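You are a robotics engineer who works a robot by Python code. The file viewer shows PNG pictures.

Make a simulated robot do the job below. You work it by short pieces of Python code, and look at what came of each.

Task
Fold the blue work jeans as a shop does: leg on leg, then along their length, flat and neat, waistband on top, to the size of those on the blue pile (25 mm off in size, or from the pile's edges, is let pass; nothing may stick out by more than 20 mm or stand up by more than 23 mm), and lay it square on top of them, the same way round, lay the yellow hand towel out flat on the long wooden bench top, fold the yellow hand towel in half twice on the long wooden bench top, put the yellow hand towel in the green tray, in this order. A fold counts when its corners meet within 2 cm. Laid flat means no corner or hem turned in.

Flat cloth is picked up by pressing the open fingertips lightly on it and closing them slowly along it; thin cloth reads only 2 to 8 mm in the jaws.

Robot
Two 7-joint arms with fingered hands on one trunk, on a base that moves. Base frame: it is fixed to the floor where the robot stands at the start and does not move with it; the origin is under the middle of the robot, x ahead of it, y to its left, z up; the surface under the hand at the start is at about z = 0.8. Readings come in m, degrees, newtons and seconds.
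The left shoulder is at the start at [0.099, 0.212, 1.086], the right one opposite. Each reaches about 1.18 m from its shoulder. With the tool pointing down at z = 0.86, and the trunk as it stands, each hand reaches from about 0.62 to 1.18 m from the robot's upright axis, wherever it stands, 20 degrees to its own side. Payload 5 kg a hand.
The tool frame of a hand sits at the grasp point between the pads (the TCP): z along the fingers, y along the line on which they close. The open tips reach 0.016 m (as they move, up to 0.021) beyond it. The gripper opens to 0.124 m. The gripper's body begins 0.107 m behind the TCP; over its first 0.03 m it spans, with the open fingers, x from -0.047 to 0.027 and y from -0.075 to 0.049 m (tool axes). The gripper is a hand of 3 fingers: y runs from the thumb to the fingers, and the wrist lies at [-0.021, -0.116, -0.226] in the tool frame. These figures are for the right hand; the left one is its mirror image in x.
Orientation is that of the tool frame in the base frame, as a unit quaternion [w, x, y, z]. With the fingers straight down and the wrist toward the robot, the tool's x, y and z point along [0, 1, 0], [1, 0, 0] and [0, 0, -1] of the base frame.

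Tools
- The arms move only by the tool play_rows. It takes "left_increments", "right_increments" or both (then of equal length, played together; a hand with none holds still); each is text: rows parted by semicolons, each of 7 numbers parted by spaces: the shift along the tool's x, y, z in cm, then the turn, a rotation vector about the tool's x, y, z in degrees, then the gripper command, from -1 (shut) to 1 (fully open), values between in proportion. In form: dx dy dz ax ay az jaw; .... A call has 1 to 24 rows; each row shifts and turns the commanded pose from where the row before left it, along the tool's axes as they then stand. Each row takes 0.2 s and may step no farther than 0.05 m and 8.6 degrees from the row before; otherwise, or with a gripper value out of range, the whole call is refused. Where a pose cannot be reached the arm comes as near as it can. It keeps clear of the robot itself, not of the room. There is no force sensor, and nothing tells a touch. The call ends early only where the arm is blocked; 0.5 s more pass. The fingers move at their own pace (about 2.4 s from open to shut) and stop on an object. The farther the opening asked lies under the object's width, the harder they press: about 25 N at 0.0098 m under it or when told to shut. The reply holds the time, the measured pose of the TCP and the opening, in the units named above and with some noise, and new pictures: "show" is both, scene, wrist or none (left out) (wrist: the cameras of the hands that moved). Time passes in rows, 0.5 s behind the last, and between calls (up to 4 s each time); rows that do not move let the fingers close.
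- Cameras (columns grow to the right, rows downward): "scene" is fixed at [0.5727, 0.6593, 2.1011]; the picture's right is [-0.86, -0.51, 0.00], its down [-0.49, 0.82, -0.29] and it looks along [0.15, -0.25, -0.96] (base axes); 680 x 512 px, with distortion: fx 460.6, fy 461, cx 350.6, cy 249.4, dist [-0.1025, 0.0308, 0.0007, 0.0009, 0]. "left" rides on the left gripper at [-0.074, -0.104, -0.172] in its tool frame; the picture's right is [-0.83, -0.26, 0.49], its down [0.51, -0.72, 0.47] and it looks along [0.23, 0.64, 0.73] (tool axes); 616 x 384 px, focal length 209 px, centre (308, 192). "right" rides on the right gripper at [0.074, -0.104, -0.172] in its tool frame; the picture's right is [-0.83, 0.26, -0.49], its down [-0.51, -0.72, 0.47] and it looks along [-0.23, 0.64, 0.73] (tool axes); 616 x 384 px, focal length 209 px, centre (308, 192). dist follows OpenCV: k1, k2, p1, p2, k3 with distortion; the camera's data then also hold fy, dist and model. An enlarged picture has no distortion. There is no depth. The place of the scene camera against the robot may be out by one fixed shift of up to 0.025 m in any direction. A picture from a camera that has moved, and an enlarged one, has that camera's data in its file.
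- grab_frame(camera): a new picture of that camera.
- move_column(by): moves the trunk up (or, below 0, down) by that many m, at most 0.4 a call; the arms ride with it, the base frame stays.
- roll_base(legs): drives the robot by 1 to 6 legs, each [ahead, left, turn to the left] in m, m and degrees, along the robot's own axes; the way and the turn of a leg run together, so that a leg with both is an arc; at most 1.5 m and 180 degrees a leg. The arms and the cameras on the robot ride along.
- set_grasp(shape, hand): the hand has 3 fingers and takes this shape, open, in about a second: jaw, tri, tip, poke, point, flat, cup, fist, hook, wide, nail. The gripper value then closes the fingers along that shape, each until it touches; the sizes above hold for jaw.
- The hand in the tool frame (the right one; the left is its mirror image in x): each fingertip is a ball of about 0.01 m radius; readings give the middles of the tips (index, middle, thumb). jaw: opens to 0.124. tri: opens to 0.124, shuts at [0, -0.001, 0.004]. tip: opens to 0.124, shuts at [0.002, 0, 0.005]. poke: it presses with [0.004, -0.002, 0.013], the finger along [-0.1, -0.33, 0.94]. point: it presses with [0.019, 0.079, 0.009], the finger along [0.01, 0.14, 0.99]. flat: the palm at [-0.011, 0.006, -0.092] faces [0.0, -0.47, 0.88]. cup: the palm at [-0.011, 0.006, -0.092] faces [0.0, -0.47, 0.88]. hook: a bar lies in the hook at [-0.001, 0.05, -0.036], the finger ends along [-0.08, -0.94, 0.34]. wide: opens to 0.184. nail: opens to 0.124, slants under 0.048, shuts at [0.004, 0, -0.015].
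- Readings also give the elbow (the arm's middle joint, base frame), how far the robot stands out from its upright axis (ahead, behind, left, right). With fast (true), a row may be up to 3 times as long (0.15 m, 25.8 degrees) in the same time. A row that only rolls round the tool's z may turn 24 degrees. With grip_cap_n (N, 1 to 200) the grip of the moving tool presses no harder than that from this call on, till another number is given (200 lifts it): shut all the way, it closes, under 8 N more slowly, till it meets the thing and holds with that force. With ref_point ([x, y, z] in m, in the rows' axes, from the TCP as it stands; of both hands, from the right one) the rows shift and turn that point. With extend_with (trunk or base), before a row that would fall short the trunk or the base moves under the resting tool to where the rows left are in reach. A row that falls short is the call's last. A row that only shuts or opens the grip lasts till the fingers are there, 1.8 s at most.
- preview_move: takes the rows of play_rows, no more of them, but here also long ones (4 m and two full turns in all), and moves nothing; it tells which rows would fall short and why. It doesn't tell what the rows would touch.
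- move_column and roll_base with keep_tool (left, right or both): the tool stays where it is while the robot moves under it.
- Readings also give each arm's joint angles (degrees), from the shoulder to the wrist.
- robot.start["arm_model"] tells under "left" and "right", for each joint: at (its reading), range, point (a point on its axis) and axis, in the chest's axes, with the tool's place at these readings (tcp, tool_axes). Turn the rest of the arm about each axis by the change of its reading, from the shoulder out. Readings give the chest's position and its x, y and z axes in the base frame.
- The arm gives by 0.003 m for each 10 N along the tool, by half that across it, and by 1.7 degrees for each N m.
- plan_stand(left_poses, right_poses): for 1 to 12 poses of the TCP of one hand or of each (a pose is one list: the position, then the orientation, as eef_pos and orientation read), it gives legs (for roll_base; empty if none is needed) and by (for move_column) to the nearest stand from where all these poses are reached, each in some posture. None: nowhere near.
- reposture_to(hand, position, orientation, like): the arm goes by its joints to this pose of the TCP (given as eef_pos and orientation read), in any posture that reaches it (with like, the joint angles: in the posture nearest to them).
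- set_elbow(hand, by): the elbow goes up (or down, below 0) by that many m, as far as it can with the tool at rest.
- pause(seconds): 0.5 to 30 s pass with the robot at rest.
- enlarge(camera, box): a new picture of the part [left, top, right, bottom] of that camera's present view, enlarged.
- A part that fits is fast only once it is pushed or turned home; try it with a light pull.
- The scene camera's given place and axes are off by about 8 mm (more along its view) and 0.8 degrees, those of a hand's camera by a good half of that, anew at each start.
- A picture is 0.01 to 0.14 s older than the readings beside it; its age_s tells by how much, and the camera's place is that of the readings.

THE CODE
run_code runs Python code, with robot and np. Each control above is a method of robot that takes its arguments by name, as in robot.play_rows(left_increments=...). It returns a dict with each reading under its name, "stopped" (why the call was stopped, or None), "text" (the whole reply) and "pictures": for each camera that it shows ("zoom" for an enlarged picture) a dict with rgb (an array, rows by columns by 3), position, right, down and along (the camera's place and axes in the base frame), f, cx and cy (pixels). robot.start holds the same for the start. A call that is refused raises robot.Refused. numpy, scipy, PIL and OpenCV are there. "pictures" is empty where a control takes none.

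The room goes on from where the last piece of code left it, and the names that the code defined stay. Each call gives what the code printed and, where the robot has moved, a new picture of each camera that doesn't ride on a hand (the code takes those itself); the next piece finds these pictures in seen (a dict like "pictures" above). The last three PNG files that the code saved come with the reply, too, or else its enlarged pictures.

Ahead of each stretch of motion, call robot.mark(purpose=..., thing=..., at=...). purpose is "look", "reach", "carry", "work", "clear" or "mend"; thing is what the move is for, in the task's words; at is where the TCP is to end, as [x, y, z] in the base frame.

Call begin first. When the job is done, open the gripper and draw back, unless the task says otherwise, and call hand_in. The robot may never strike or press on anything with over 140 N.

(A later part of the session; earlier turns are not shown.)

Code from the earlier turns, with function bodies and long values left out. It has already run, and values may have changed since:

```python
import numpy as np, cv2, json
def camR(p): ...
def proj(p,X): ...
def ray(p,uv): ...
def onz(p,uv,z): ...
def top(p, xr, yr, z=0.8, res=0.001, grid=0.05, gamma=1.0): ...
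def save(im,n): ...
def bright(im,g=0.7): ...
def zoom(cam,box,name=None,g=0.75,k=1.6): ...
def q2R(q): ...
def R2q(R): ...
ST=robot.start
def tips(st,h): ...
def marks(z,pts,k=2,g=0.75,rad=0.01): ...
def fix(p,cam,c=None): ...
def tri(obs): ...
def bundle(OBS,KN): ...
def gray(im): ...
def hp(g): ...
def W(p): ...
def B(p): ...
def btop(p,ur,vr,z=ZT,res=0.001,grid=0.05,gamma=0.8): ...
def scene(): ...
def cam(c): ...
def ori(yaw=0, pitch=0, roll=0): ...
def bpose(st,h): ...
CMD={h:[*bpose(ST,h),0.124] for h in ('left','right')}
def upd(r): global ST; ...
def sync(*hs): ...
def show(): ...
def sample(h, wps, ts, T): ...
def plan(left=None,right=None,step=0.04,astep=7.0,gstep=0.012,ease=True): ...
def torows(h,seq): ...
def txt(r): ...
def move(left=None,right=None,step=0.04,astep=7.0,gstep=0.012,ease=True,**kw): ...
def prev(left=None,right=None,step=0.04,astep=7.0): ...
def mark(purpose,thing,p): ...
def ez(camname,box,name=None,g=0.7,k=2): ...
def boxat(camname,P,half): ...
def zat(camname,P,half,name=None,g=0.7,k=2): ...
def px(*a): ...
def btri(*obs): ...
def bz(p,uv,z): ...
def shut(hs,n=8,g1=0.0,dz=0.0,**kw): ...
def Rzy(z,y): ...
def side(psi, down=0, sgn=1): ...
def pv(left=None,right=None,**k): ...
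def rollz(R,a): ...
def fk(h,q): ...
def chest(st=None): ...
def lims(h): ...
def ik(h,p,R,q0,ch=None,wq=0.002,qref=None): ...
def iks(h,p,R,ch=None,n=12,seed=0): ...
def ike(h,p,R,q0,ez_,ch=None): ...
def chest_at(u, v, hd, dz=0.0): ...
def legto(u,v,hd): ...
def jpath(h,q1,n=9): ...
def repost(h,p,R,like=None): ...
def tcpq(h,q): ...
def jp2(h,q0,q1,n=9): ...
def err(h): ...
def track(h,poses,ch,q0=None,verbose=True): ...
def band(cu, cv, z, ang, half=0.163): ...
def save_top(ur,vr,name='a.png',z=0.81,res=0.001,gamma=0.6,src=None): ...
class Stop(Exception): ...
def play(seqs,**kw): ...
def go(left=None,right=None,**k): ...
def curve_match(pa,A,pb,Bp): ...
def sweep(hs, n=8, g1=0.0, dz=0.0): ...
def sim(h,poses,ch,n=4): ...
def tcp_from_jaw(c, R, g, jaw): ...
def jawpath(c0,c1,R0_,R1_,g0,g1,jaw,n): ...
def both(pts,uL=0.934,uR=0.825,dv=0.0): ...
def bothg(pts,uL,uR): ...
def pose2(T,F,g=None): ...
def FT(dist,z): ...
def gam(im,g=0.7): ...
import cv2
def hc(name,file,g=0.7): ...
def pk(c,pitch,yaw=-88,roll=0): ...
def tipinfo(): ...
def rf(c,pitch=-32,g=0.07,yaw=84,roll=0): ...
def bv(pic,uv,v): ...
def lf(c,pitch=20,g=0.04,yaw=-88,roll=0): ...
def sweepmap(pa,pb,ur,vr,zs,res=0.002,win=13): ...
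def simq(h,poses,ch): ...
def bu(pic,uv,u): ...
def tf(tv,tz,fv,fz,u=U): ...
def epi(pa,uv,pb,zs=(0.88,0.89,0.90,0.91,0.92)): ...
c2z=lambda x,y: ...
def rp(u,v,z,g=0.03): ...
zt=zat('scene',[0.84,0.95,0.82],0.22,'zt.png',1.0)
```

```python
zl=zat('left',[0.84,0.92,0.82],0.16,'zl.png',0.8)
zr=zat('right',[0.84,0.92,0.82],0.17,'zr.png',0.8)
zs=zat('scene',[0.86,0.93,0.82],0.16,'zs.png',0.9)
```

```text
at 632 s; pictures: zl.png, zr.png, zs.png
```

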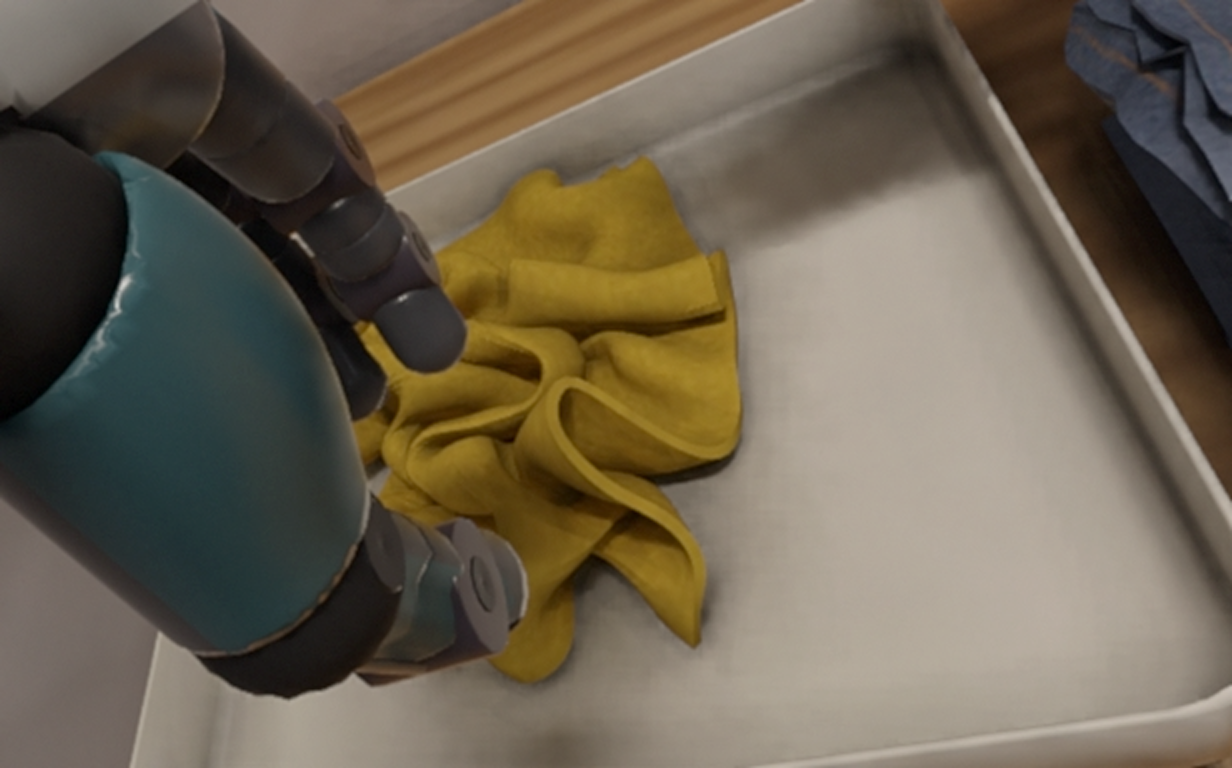

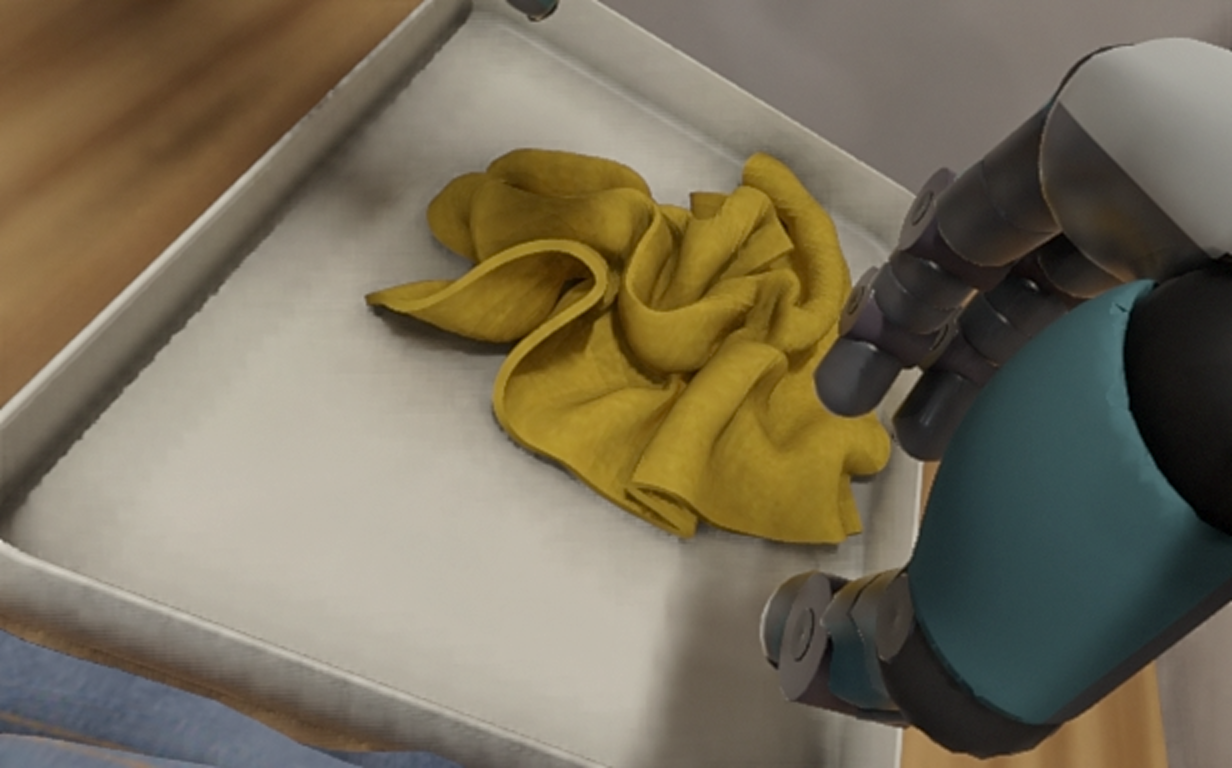

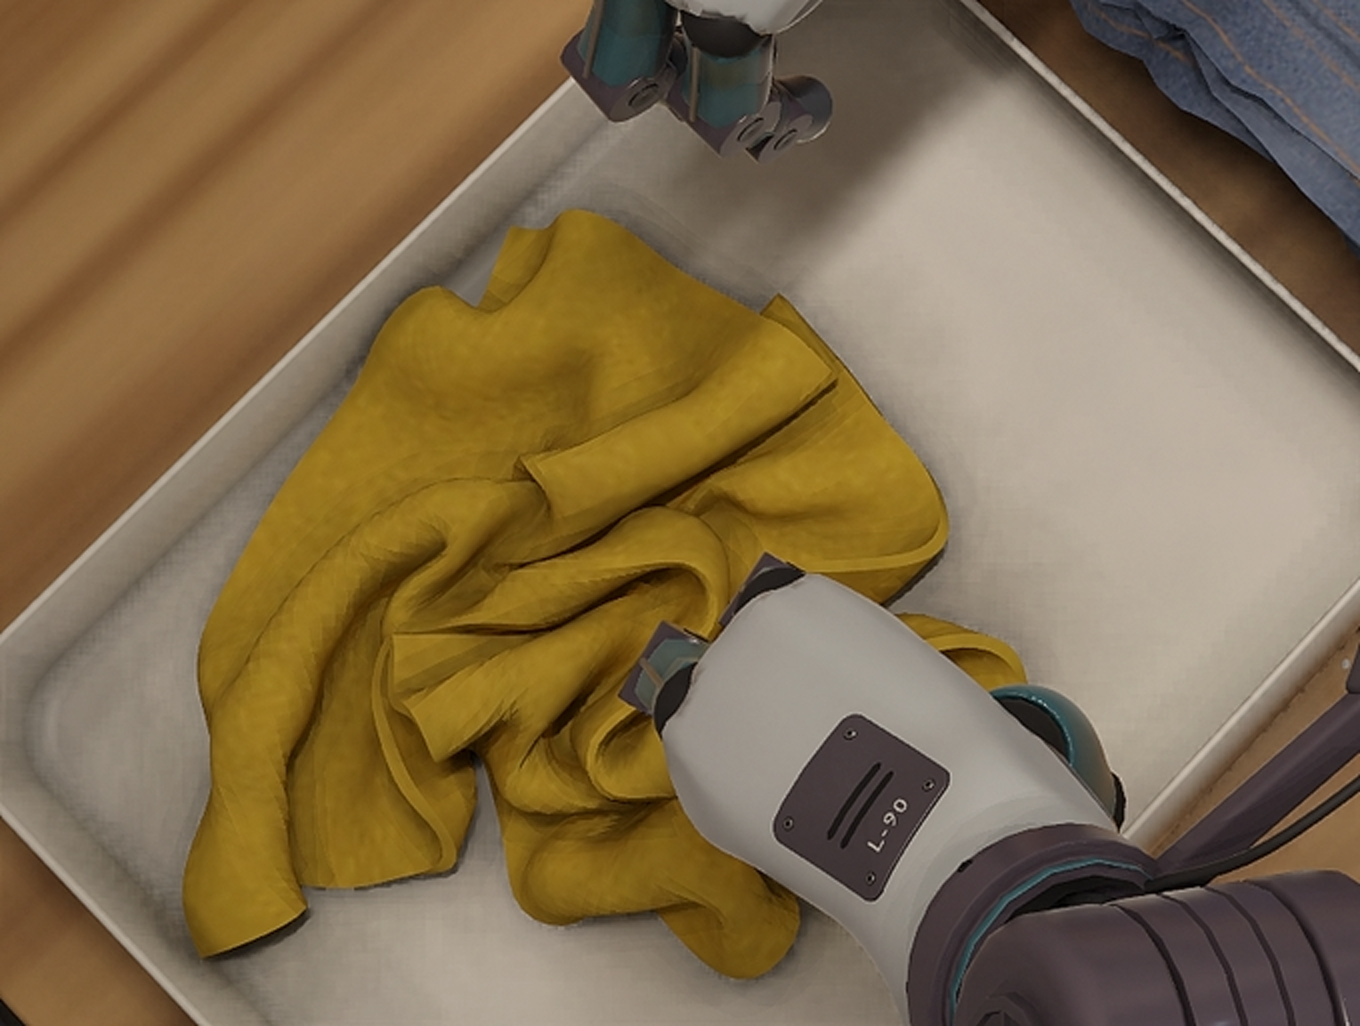

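```python
print('A',btri((zl,(697,645)),(zr,(367,298)),(zt,(946,599))))
print('Araise',btri((zl,(697,555)),(zr,(440,297)),(zt,(930,545))))
print('Ashort',btri((zl,(594,554)),(zt,(842,590))))
print('B',btri((zr,(861,532)),(zs,(510,227)),(zt,(566,238))))
print('hump',btri((zr,(838,543)),(zs,(575,210)),(zl,(645,156))))
print('hump2',btri((zr,(882,440)),(zs,(435,288)),(zl,(545,171))))
print('fold',btri((zr,(690,537)),(zs,(779,295)),(zl,(723,251))))
zb=zat('right',[0.955,0.91,0.82],0.06,'zb.png',0.8)
zb2=zat('scene',[0.955,0.91,0.82],0.07,'zb2.png',0.9)
save(btop(zt,(0.66,1.02),(0.8,1.16),z=0.818,res=0.0004,gamma=0.9),'top.png')
```

```text
A (array([0.7305, 0.9066, 0.815 ]), [array([-2.,  2.]), array([-7.,  1.]), array([-5., -3.])])
Araise (array([0.7504, 0.8943, 0.8444]), [array([-7., -4.]), array([-29.,   4.]), array([-18.,  -5.])])
Ashort (array([0.7589, 0.9299, 0.8405]), [array([-0.,  1.]), array([-0., -1.])])
B (array([0.9754, 0.9099, 0.8159]), [array([3., 1.]), array([1., 3.]), array([1., 0.])])
hump (array([0.9578, 0.8898, 0.828 ]), [array([3., 2.]), array([3., 4.]), array([-1.,  0.])])
hump2 (array([0.9625, 0.9366, 0.8452]), [array([-0.,  8.]), array([ 5., 13.]), array([-5., -7.])])
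fold (array([0.8909, 0.8656, 0.8209]), [array([-0.,  1.]), array([-1.,  3.]), array([ 0., -1.])])
at 632 s; pictures: zb.png, zb2.png, top.png
```

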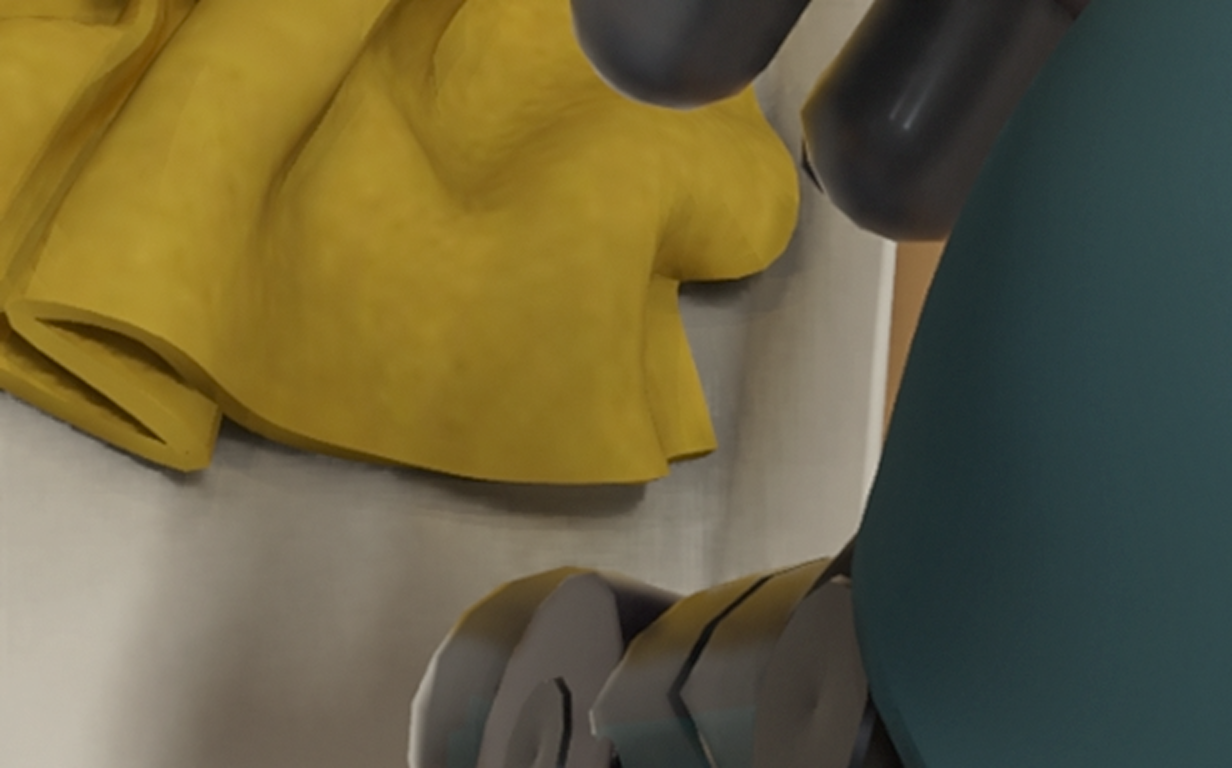

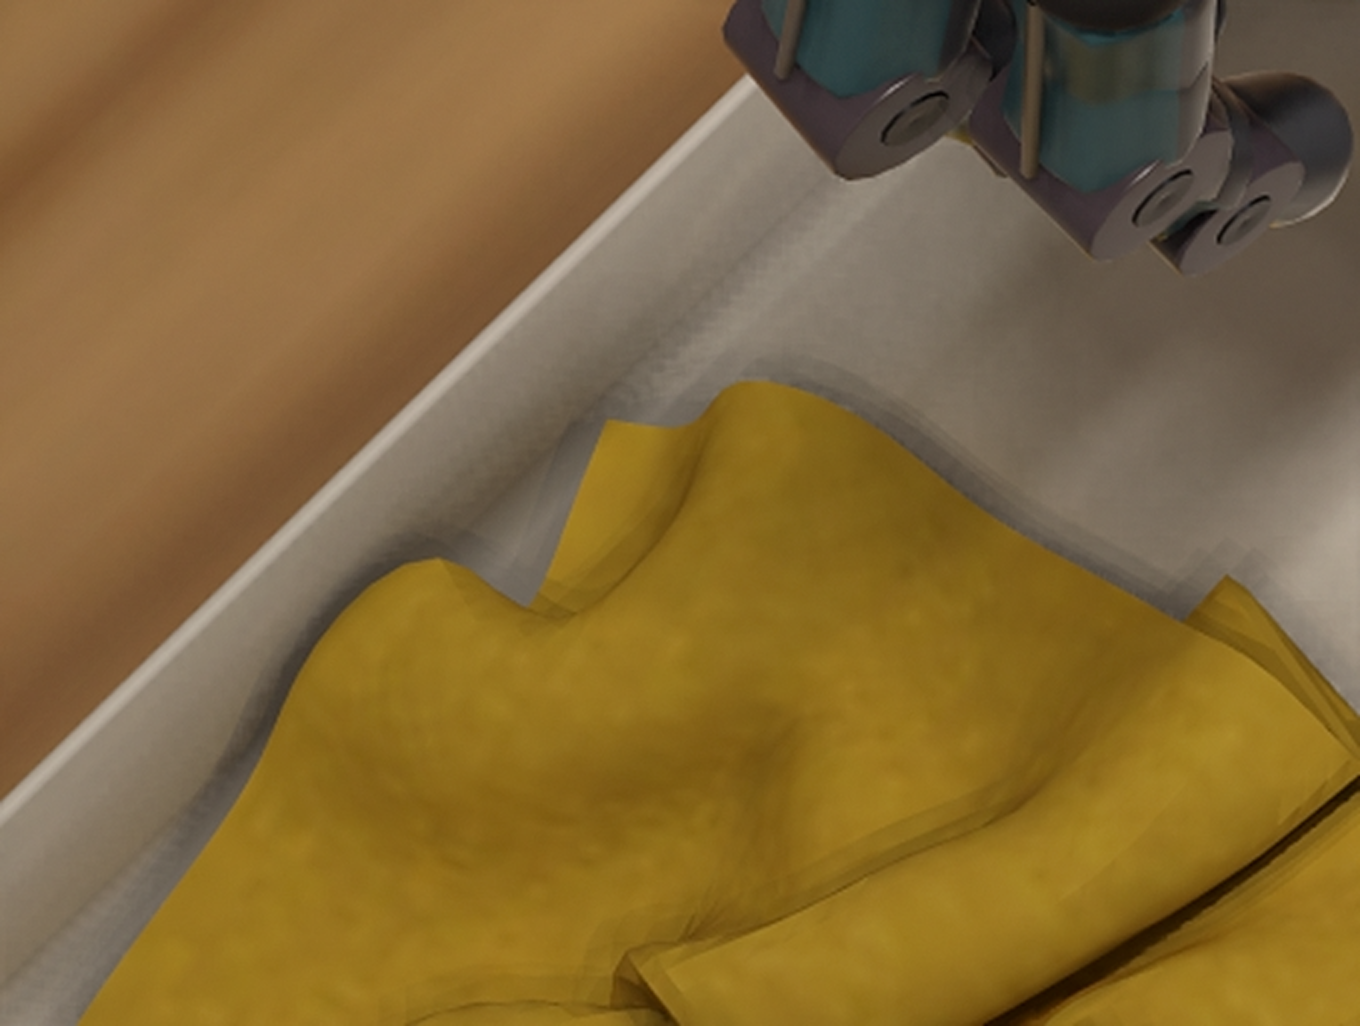

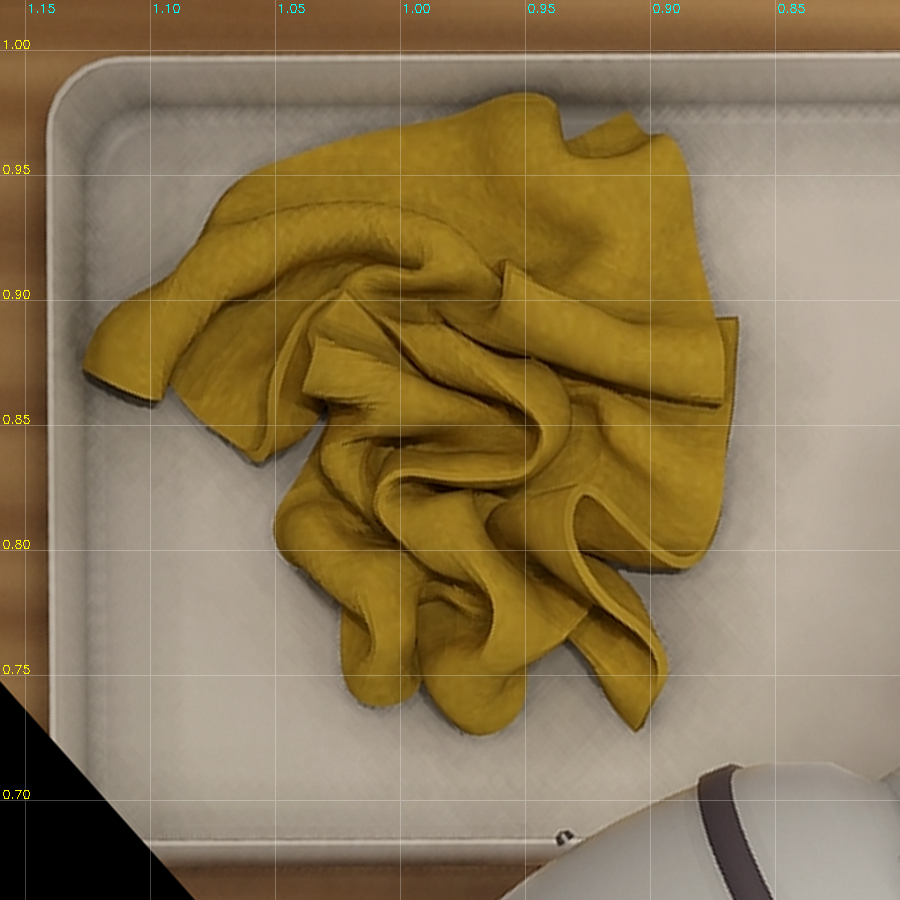

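```python
za=zat('left',[0.755,0.91,0.825],0.05,'za.png',0.8)
za2=zat('right',[0.755,0.91,0.825],0.055,'za2.png',0.8)
for y in (20,35,50,65):
    for pt in (5,15):
        print(y,pt,simq('left',[(np.array([0.73,0.9,0.9]),ori(y,pt)),(np.array([0.74,0.905,0.822]),ori(y,pt))],chest())[0].strip().split('\n')[-1])
for y in (90,100,110):
    print(y,simq('right',[(np.array([0.95,0.88,0.9]),ori(y,15)),(np.array([0.957,0.91,0.822]),ori(y,15))],chest())[0].strip().split('\n')[-1])
print({k:[j['range'] for j in v['joints']] if isinstance(v,dict) and 'joints' in v else None for k,v in robot.start['arm_model'].items()})
```

```text
20 5    l [0.74 0.9  0.82] [ 134.   53. -126.  120.   36.  -57.   93.] e 0.000 m 20 elb [0.32 1.15 1.23] wr [0.61 0.88 1.04]
20 15    l [0.74 0.9  0.82] [ 135.   53. -131.  123.   19.  -60.  106.] e 0.000 m 15 elb [0.32 1.15 1.23] wr [0.57 0.87 1.01]
35 5    l [0.74 0.9  0.82] [ 133.   49. -125.  119.   39.  -70.  106.] e 0.000 m 22 elb [0.35 1.14 1.23] wr [0.62 0.84 1.04]
35 15    l [0.74 0.9  0.82] [ 133.   48. -129.  123.   26.  -75.  116.] e 0.000 m 17 elb [0.36 1.13 1.23] wr [0.59 0.82 1.01]
50 5    l [0.74 0.9  0.82] [ 132.   45. -123.  118.   44.  -80.  118.] e 0.000 m 23 elb [0.38 1.12 1.23] wr [0.64 0.82 1.04]
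50 15    l [0.74 0.9  0.82] [ 132.   42. -127.  120.   35.  -87.  126.] e 0.000 m 19 elb [0.4  1.11 1.23] wr [0.61 0.79 1.01]
65 5    l [0.74 0.9  0.82] [ 132.   41. -122.  114.   52.  -89.  129.] e 0.000 m 25 elb [0.41 1.1  1.23] wr [0.66 0.79 1.04]
65 15    l [0.74 0.9  0.82] [ 131.   37. -125.  116.   45.  -96.  136.] e 0.000 m 19 elb [0.44 1.08 1.23] wr [0.65 0.76 1.01]
90    r [0.96 0.91 0.82] [106.   9. -82.  49. 114. -45. -52.] e 0.000 m 32 elb [0.7  0.4  1.06] wr [0.98 0.74 1.01]
100    r [0.96 0.91 0.82] [100.   2. -58.  38.  98. -63. -66.] e 0.000 m 24 elb [0.68 0.45 1.03] wr [1.01 0.75 1.01]
110    r [0.96 0.91 0.82] [106.  -8. -50.  12.  99. -75. -86.] e 0.007 m 10 elb [0.66 0.53 1.08] wr [1.03 0.76 1.01]
{'left': None, 'right': None}
at 632 s; pictures: za.png, za2.png
```

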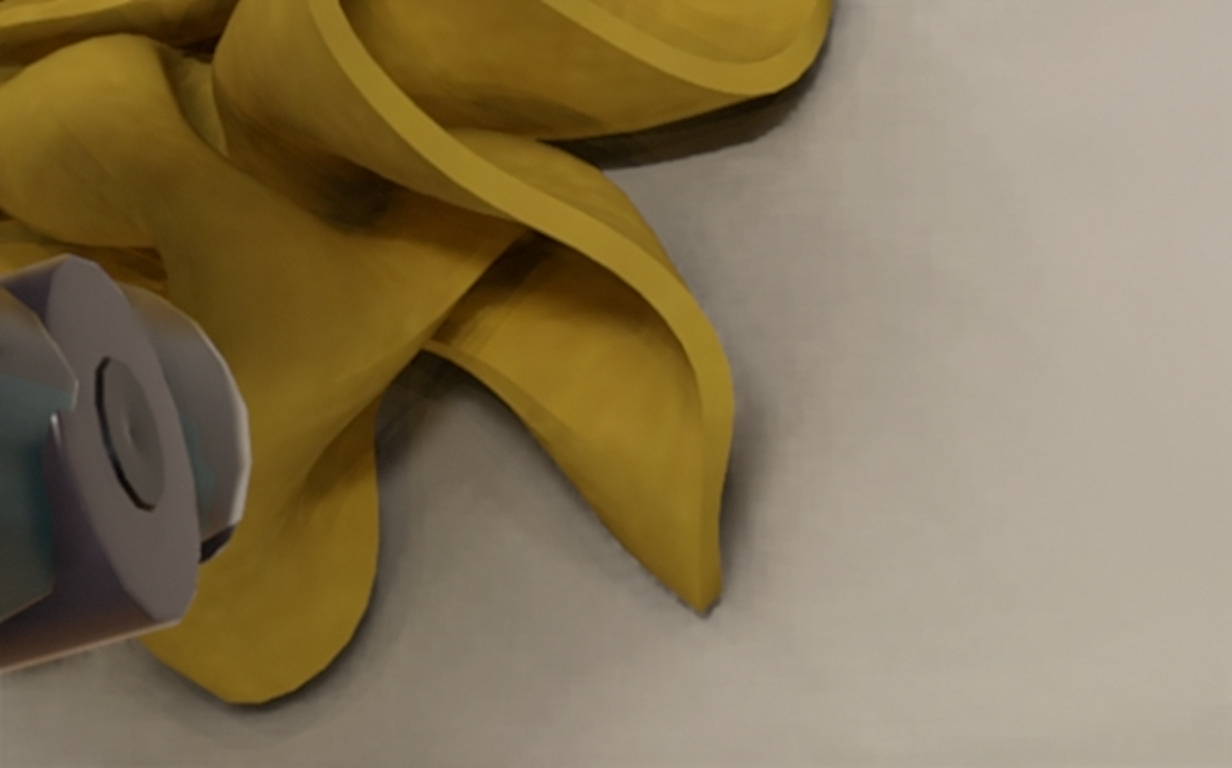

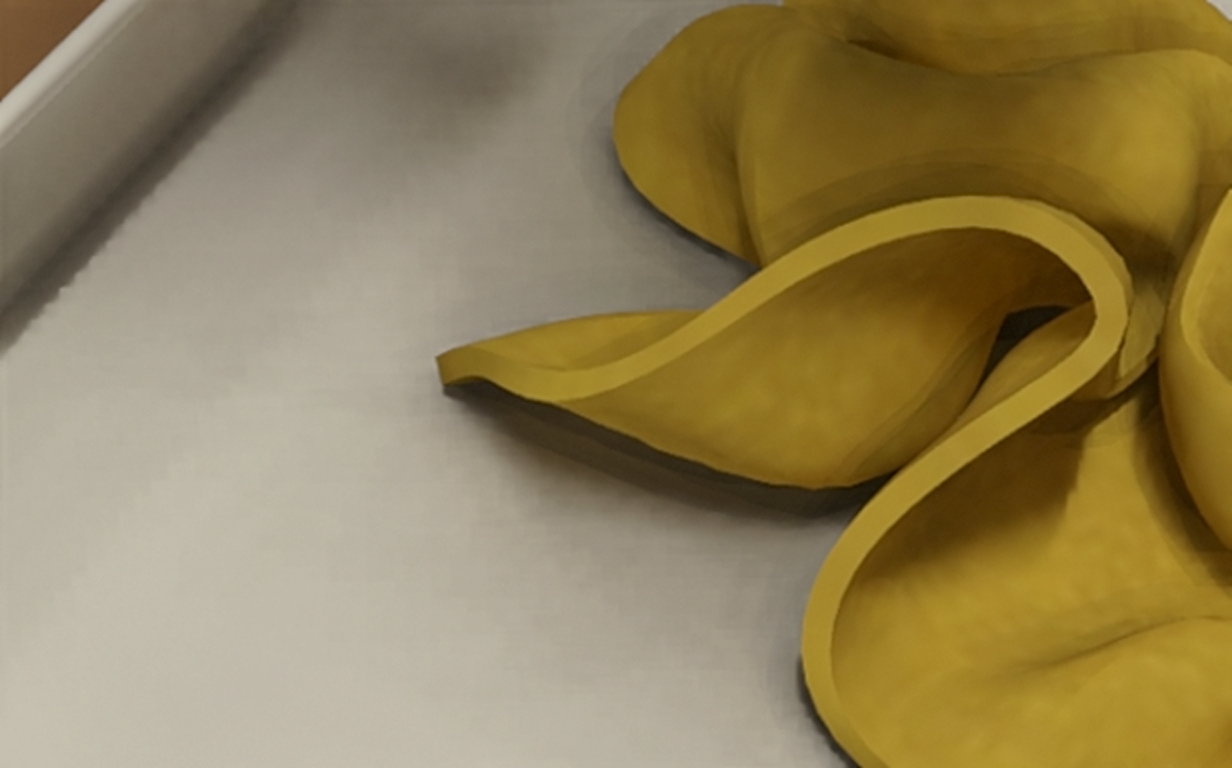

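```python
def trace(pa,la,pb,lb):
    lb=np.array(lb,float); dense=np.concatenate([np.linspace(lb[i],lb[i+1],15) for i in range(len(lb)-1)])
    for q in la:
        best=None
        for d in dense:
            P,e=btri((pa,q),(pb,tuple(d))); s=sum(np.linalg.norm(x) for x in e)
            if best is None or s<best[0]: best=(s,P,d)
        print(q,best[1].round(4),round(best[0],1),best[2].round())
print('long'); trace(za,[(708,608),(712,500),(716,400),(695,320),(640,262),(530,205),(430,140)],za2,[(440,365),(490,368),(540,385),(600,380),(650,355),(760,285),(880,225),(980,210),(1090,260)])
print('short'); trace(za,[(700,610),(650,565),(600,510),(550,440),(500,385),(430,346)],za2,[(440,357),(530,330),(620,313),(700,310),(800,320)])
print('short/zt'); trace(za,[(700,610),(650,565),(600,510),(550,440),(500,385),(430,346)],zt,[(946,600),(915,600),(885,595),(860,589),(842,589)])
print('flap/zt'); trace(za,[(525,238),(470,295),(425,345),(378,400),(330,445)],zt,[(841,558),(842,590),(838,620),(828,655)])
```

```text
long
(708, 608) [0.7313 0.9078 0.8132] 19.8 [440. 365.]
(712, 500) [0.7375 0.8994 0.8286] 0.0 [469. 367.]
(716, 400) [0.745  0.8937 0.839 ] 0.0 [519. 378.]
(695, 320) [0.7527 0.8928 0.8453] 1.0 [583. 381.]
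(640, 262) [0.7583 0.8963 0.8517] 2.0 [646. 357.]
(530, 205) [0.7651 0.9066 0.8598] 0.0 [744. 295.]
(430, 140) [0.7729 0.9158 0.868 ] 3.7 [846. 242.]
short
(700, 610) [0.7309 0.9085 0.8141] 18.4 [440. 357.]
(650, 565) [0.7353 0.9119 0.8177] 2.0 [479. 345.]
(600, 510) [0.7416 0.9158 0.8226] 0.0 [543. 328.]
(550, 440) [0.7492 0.919  0.8286] 2.8 [614. 314.]
(500, 385) [0.7576 0.9246 0.8299] 1.0 [689. 310.]
(430, 346) [0.7685 0.9365 0.8235] 2.0 [779. 318.]
short/zt
(700, 610) [0.734  0.911  0.8034] 0.0 [935. 600.]
(650, 565) [0.744  0.919  0.7963] 0.0 [911. 599.]
(600, 510) [0.7501 0.9229 0.8026] 0.0 [891. 596.]
(550, 440) [0.7646 0.9313 0.7955] 0.0 [860. 589.]
(500, 385) [0.7677 0.9338 0.8077] 8.4 [843. 589.]
(430, 346) [0.759  0.9293 0.8417] 3.8 [842. 589.]
flap/zt
(525, 238) [0.7725 0.9193 0.8351] 32.1 [841. 558.]
(470, 295) [0.7665 0.9239 0.8388] 0.0 [841. 567.]
(425, 345) [0.7587 0.929  0.8436] 0.0 [842. 588.]
(378, 400) [0.7526 0.9359 0.8441] 1.0 [839. 609.]
(330, 445) [0.7476 0.9429 0.8448] 1.0 [835. 630.]
at 632 s; pictures: none, as the robot has not moved
```

```python
LA=pose2([0.733,0.869,0.818],[0.752,0.910,0.8235])
RB=pose2([0.960,0.871,0.818],[0.955,0.926,0.830])
print(LA[0].round(4),LA[2],RB[0].round(4),RB[2])
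mark('reach','yellow hand towel',LA[0])
go(left=[(LA[0]+[-0.024,0.004,0.075],LA[1],LA[2]),(LA[0]+[-0.02,0.004,0.04],LA[1],LA[2])],
   right=[(RB[0]+[-0.012,-0.012,0.085],RB[1],RB[2]),(RB[0]+[0,-0.004,0.04],RB[1],RB[2])])
show()
print([B(t).round(4) for t in tips(ST,'left')]); print([B(t).round(4) for t in tips(ST,'right')])
za=zat('left',[0.745,0.9,0.835],0.06,'za.png',0.8)
zb=zat('right',[0.955,0.9,0.835],0.06,'zb.png',0.8)
```

```text
[0.7422 0.8889 0.8247] 0.02480665890457417 [0.9576 0.8975 0.8279] 0.035973678132976514
left p [0.7223 0.8919 0.865 ] err [ 0.  -1.   0.3] ang 0.3 open 0.0267 q [105.1, 45.7, -85.9, 119.8, 35.1, -112.3, 114.3] elb [0.37 1.12 1.08]
right p [0.9571 0.895  0.8691] err [-0.4  1.5  1.2] ang 0.2 open 0.0371 q [108.6, 10.3, -79.7, 49.3, 115.7, -52.3, -55.8] elb [0.71 0.39 1.08]
base [0.1071 0.4904] 16.3 trunk [-0.376, 0.187] t 635.1 stopped None
[array([0.7402, 0.9085, 0.8635]), array([0.719 , 0.9188, 0.863 ]), array([0.7129, 0.8726, 0.8583])]
[array([0.9456, 0.9216, 0.8711]), array([0.97  , 0.9236, 0.8715]), array([0.9592, 0.8681, 0.859 ])]
at 635 s; pictures: scene, za.png, zb.png
```

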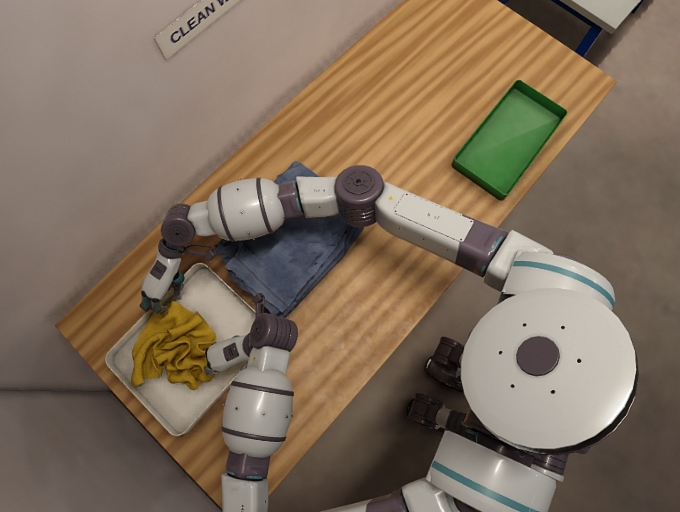

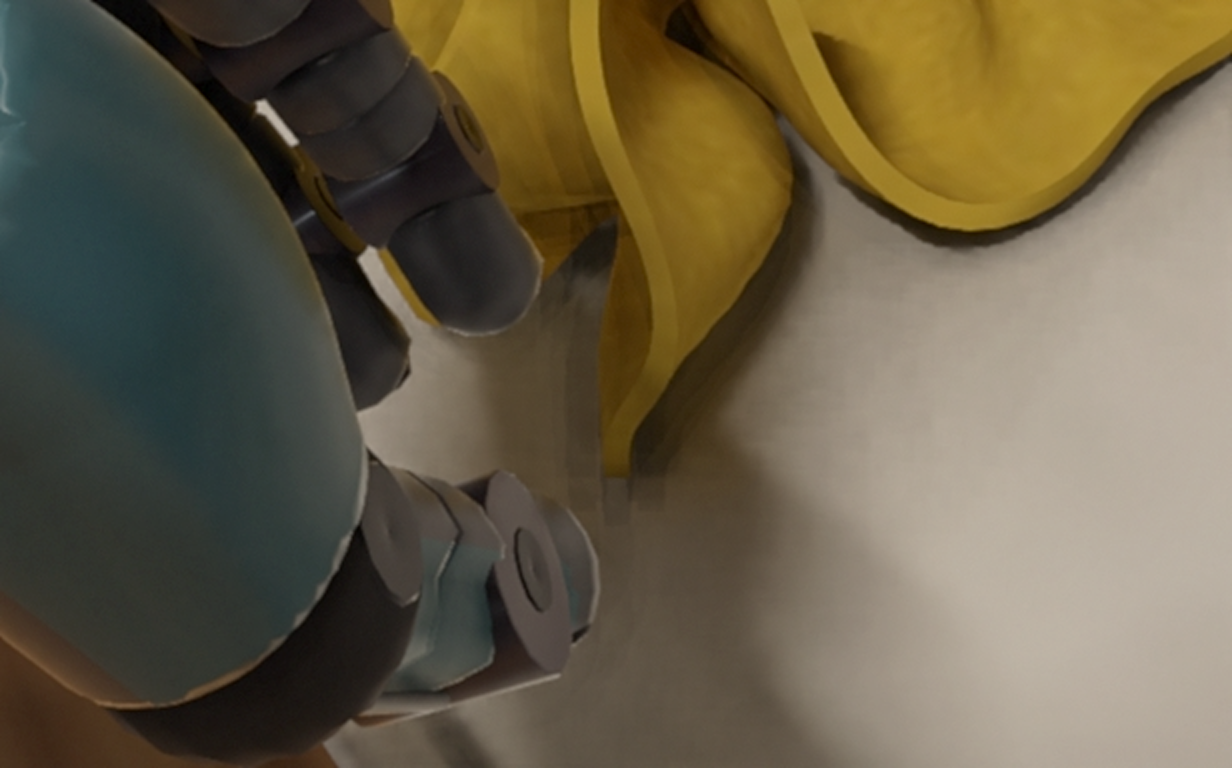

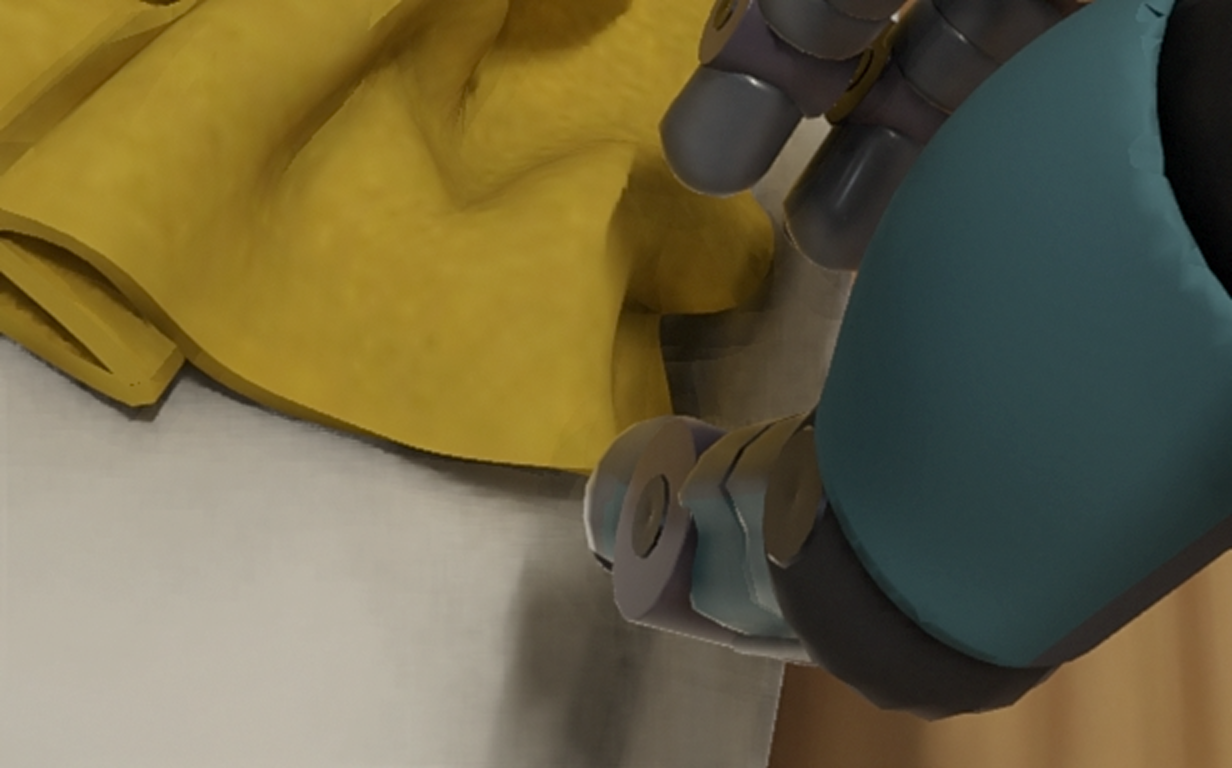

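```python
def overlay(pic,pts,name,g=0.8,rad=None,cols=None):
    im=cv2.resize(gam(pic['rgb'],g),None,fx=2,fy=2,interpolation=cv2.INTER_CUBIC).copy()
    for i,P in enumerate(pts):
        q=proj(pic,W(P))*2; r=rad[i] if rad else 0
        d=float(np.dot(W(P)-np.array(pic['position']),pic['along']))
        cv2.circle(im,(int(q[0]),int(q[1])),max(4,int(2*pic['f']*r/d)),(255,0,0) if r else (0,255,255),2)
    save(im,name)
tl=[B(t)+LA[0]-CMD['left'][0] for t in tips(ST,'left')]
overlay(za,tl+[[0.7313,0.9078,0.8132],[0.7375,0.8994,0.8286],[0.745,0.8937,0.839],[0.7527,0.8928,0.8453],[0.7583,0.8963,0.8517],[0.7651,0.9066,0.8598],[0.7416,0.9158,0.8226],[0.7492,0.919,0.8286]],'o1.png',rad=[0.01]*3+[0]*8)
tr=[B(t)+RB[0]-CMD['right'][0] for t in tips(ST,'right')]
overlay(zb,tr+[[0.9754,0.9099,0.8159],[0.9578,0.8898,0.828],[0.8909,0.8656,0.8209]],'o2.png',rad=[0.01]*3+[0]*3)
print(pv([LA],[RB]))
print(robot.start['arm_model']['left'] if not isinstance(robot.start['arm_model']['left'],dict) else {k:v for k,v in robot.start['arm_model']['left'].items() if k in('range',)})
```

```text
3 rows: every row is in reach
{'range': [[-66.0, 170.0], [-23.0, 147.0], [-147.0, 147.0], [2.0, 144.0], [-164.0, 164.0], [-115.0, 115.0], [-172.0, 172.0]]}
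at 635 s; pictures: scene, o1.png, o2.png
```

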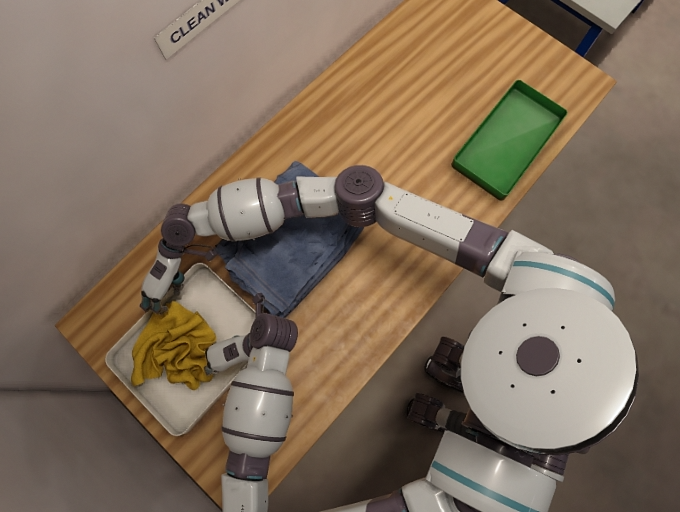

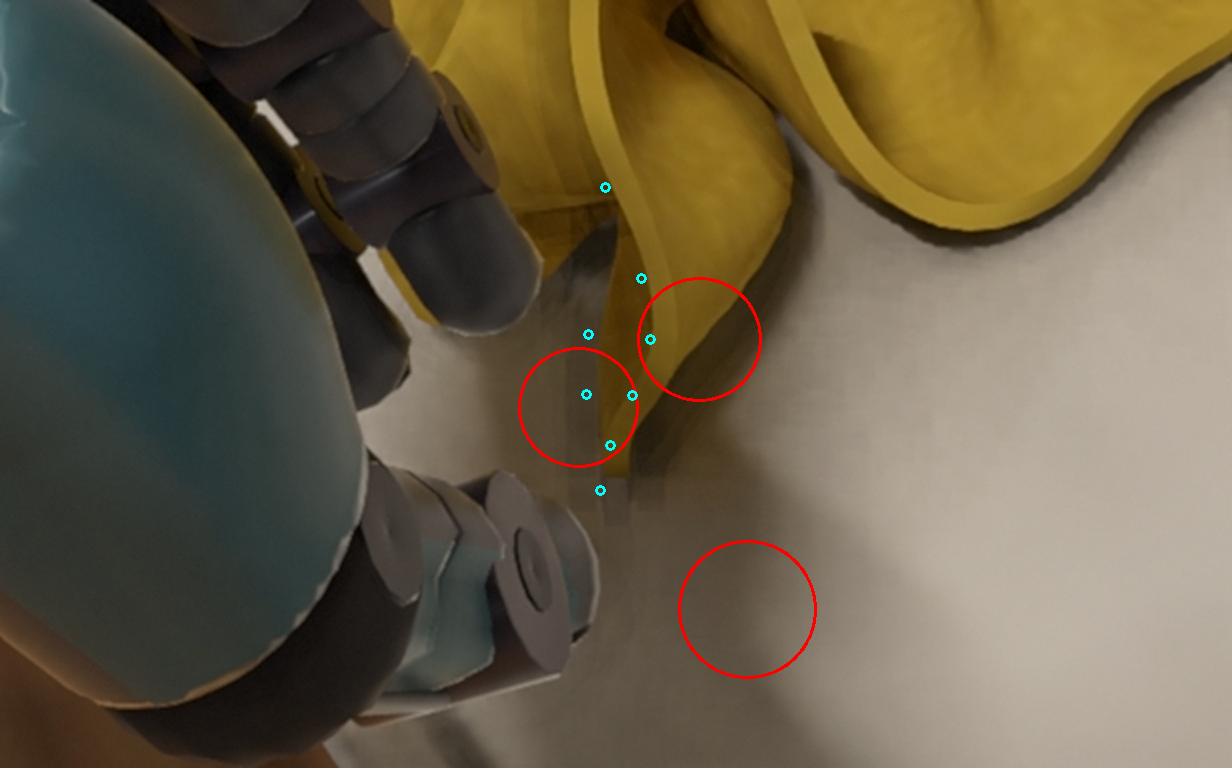

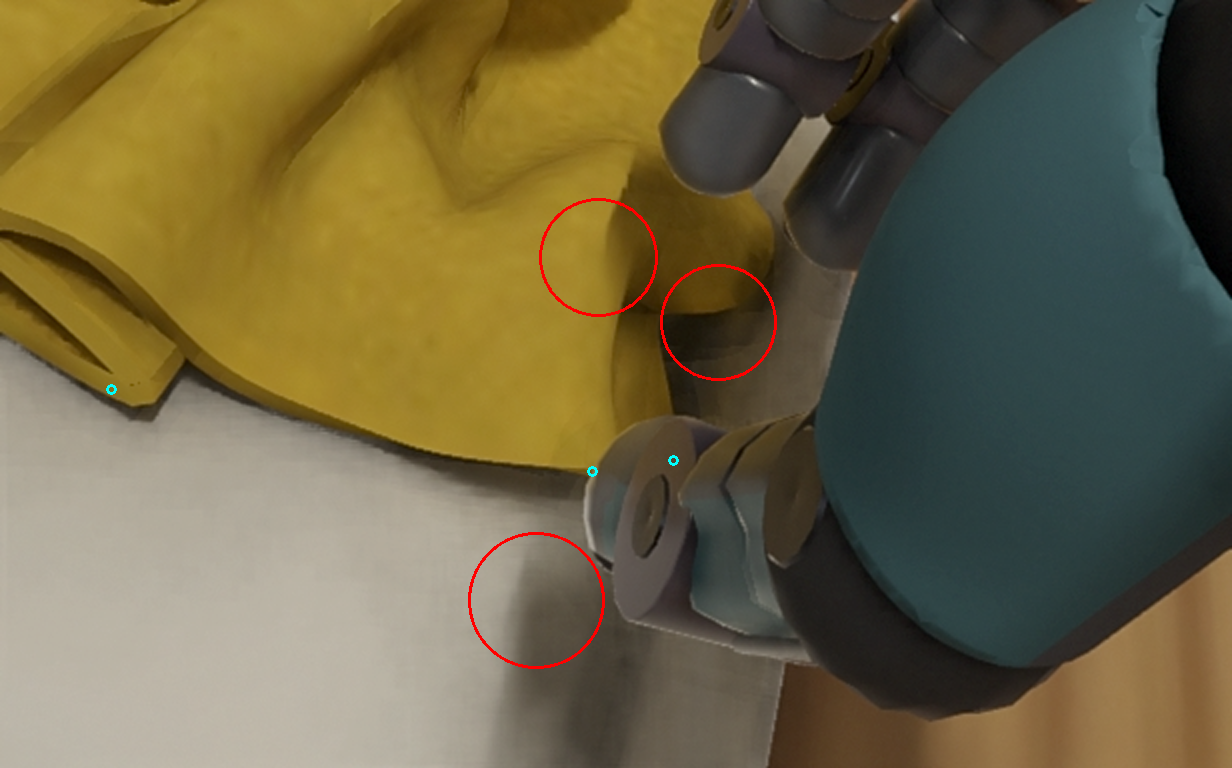

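```python
LA=(LA[0]+[0.002,-0.001,0],LA[1],LA[2])
go(left=[(LA[0]+[-0.014,0.002,0.014],LA[1],LA[2]),LA],right=[(RB[0]+[0,-0.001,0.014],RB[1],RB[2]),RB],step=0.012)
show()
print([B(t).round(4) for t in tips(ST,'left')]); print([B(t).round(4) for t in tips(ST,'right')])
za=zat('left',[0.745,0.9,0.825],0.06,'za.png',0.8)
zb=zat('right',[0.955,0.9,0.825],0.06,'zb.png',0.8)
```

```text
left p [0.7434 0.8861 0.8251] err [-0.8 -1.8  0.4] ang 0.3 open 0.0267 q [102.4, 43.0, -87.0, 115.0, 32.1, -109.5, 114.5] elb [0.39 1.1  1.06]
right p [0.9577 0.8975 0.8281] err [0.1 0.  0.2] ang 0.2 open 0.0371 q [106.0, 8.7, -79.7, 46.0, 116.3, -51.3, -59.4] elb [0.7  0.4  1.06]
base [0.1071 0.4904] 16.3 trunk [-0.376, 0.187] t 636.6 stopped None
[array([0.7613, 0.9026, 0.8236]), array([0.7401, 0.913 , 0.8231]), array([0.734 , 0.8668, 0.8184])]
[array([0.9461, 0.9242, 0.8301]), array([0.9706, 0.9261, 0.8305]), array([0.9597, 0.8707, 0.818 ])]
at 637 s; pictures: scene, za.png, zb.png
```

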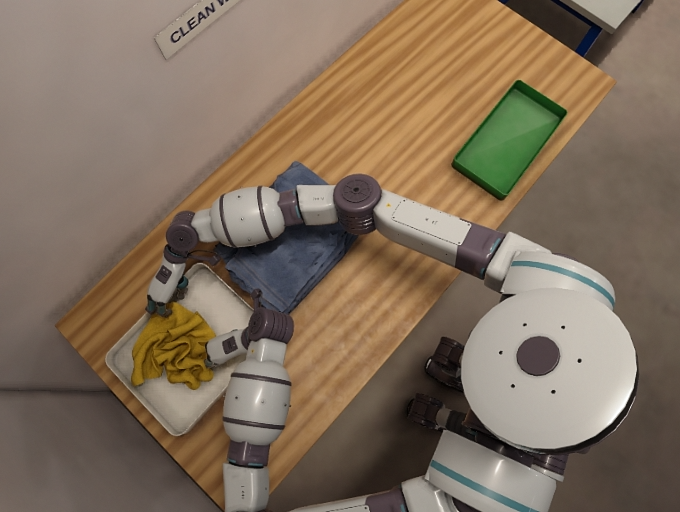

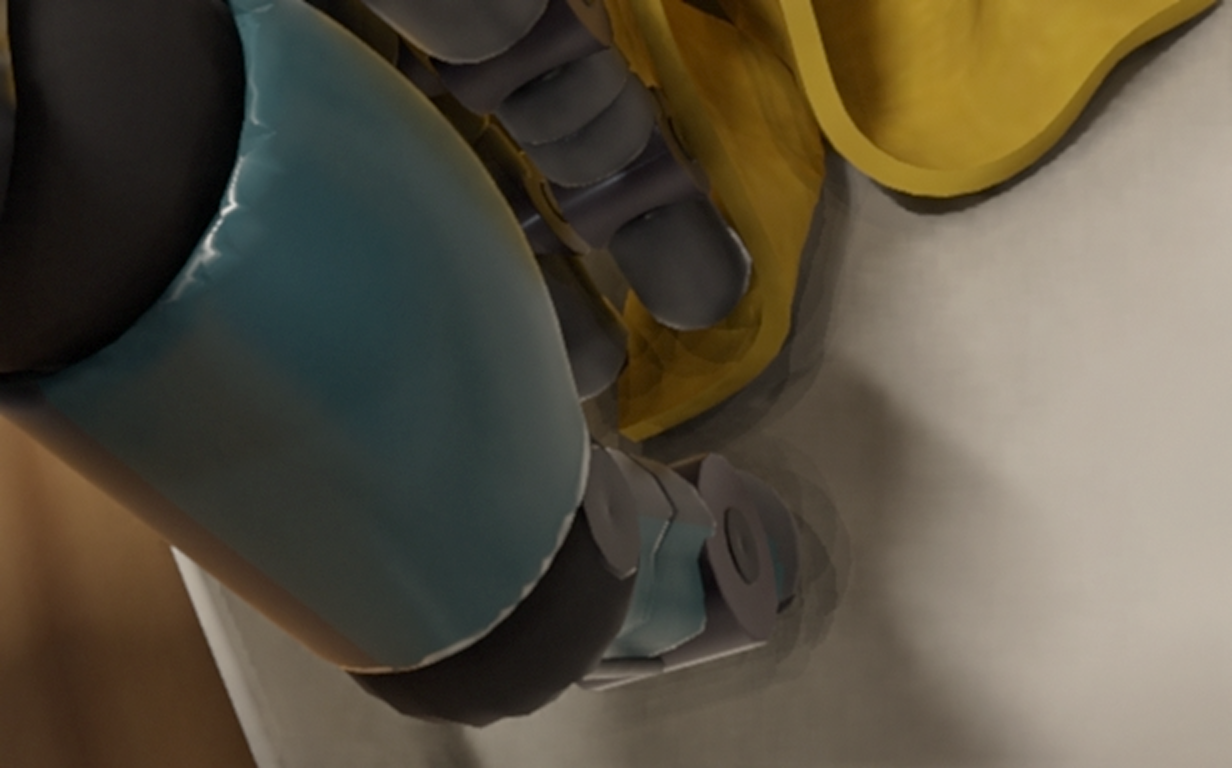

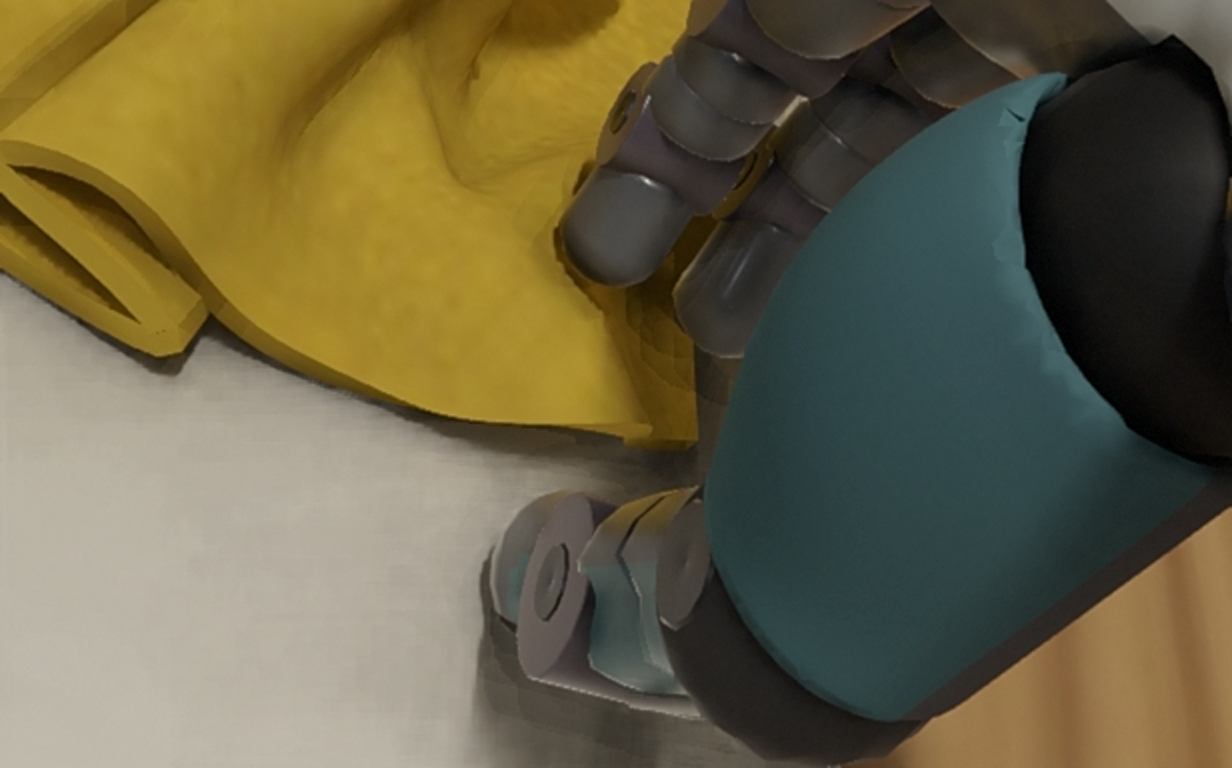

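```python
n=8; seq={}
for h,sg,dz,dx in (('left',0.9,-0.0025,0.0),('right',0.6,-0.006,0.0)):
    p,R,g=CMD[h]; y=R[:,1]
    seq[h]=[(p+(sg*y*g/2+np.array([0,0,dz]))*(i+1)/n,R,g*(1-(i+1)/n)) for i in range(n)]
play(seq); show()
print([B(t).round(4) for t in tips(ST,'left')]); print([B(t).round(4) for t in tips(ST,'right')])
za=zat('left',[0.745,0.9,0.825],0.06,'za.png',0.8)
zb=zat('right',[0.955,0.9,0.825],0.06,'zb.png',0.8)
```

```text
left p [0.7482 0.8965 0.8253] err [-0.7 -1.4  1.3] ang 0.3 open 0.0001 q [102.3, 43.5, -86.8, 114.0, 31.7, -108.3, 113.6] elb [0.38 1.1  1.07]
right p [0.956  0.9082 0.825 ] err [-0.7  0.3  0.5] ang 0.2 open 0.0 q [105.9, 7.2, -79.3, 44.2, 116.0, -51.4, -59.8] elb [0.7  0.42 1.06]
base [0.1071 0.4904] 16.3 trunk [-0.376, 0.187] t 638.7 stopped None
[array([0.7591, 0.8989, 0.8208]), array([0.7369, 0.9079, 0.8206]), array([0.7445, 0.8882, 0.8202])]
[array([0.9459, 0.9179, 0.8219]), array([0.9714, 0.9171, 0.8212]), array([0.9575, 0.8968, 0.8183])]
at 642 s; pictures: scene, za.png, zb.png
```

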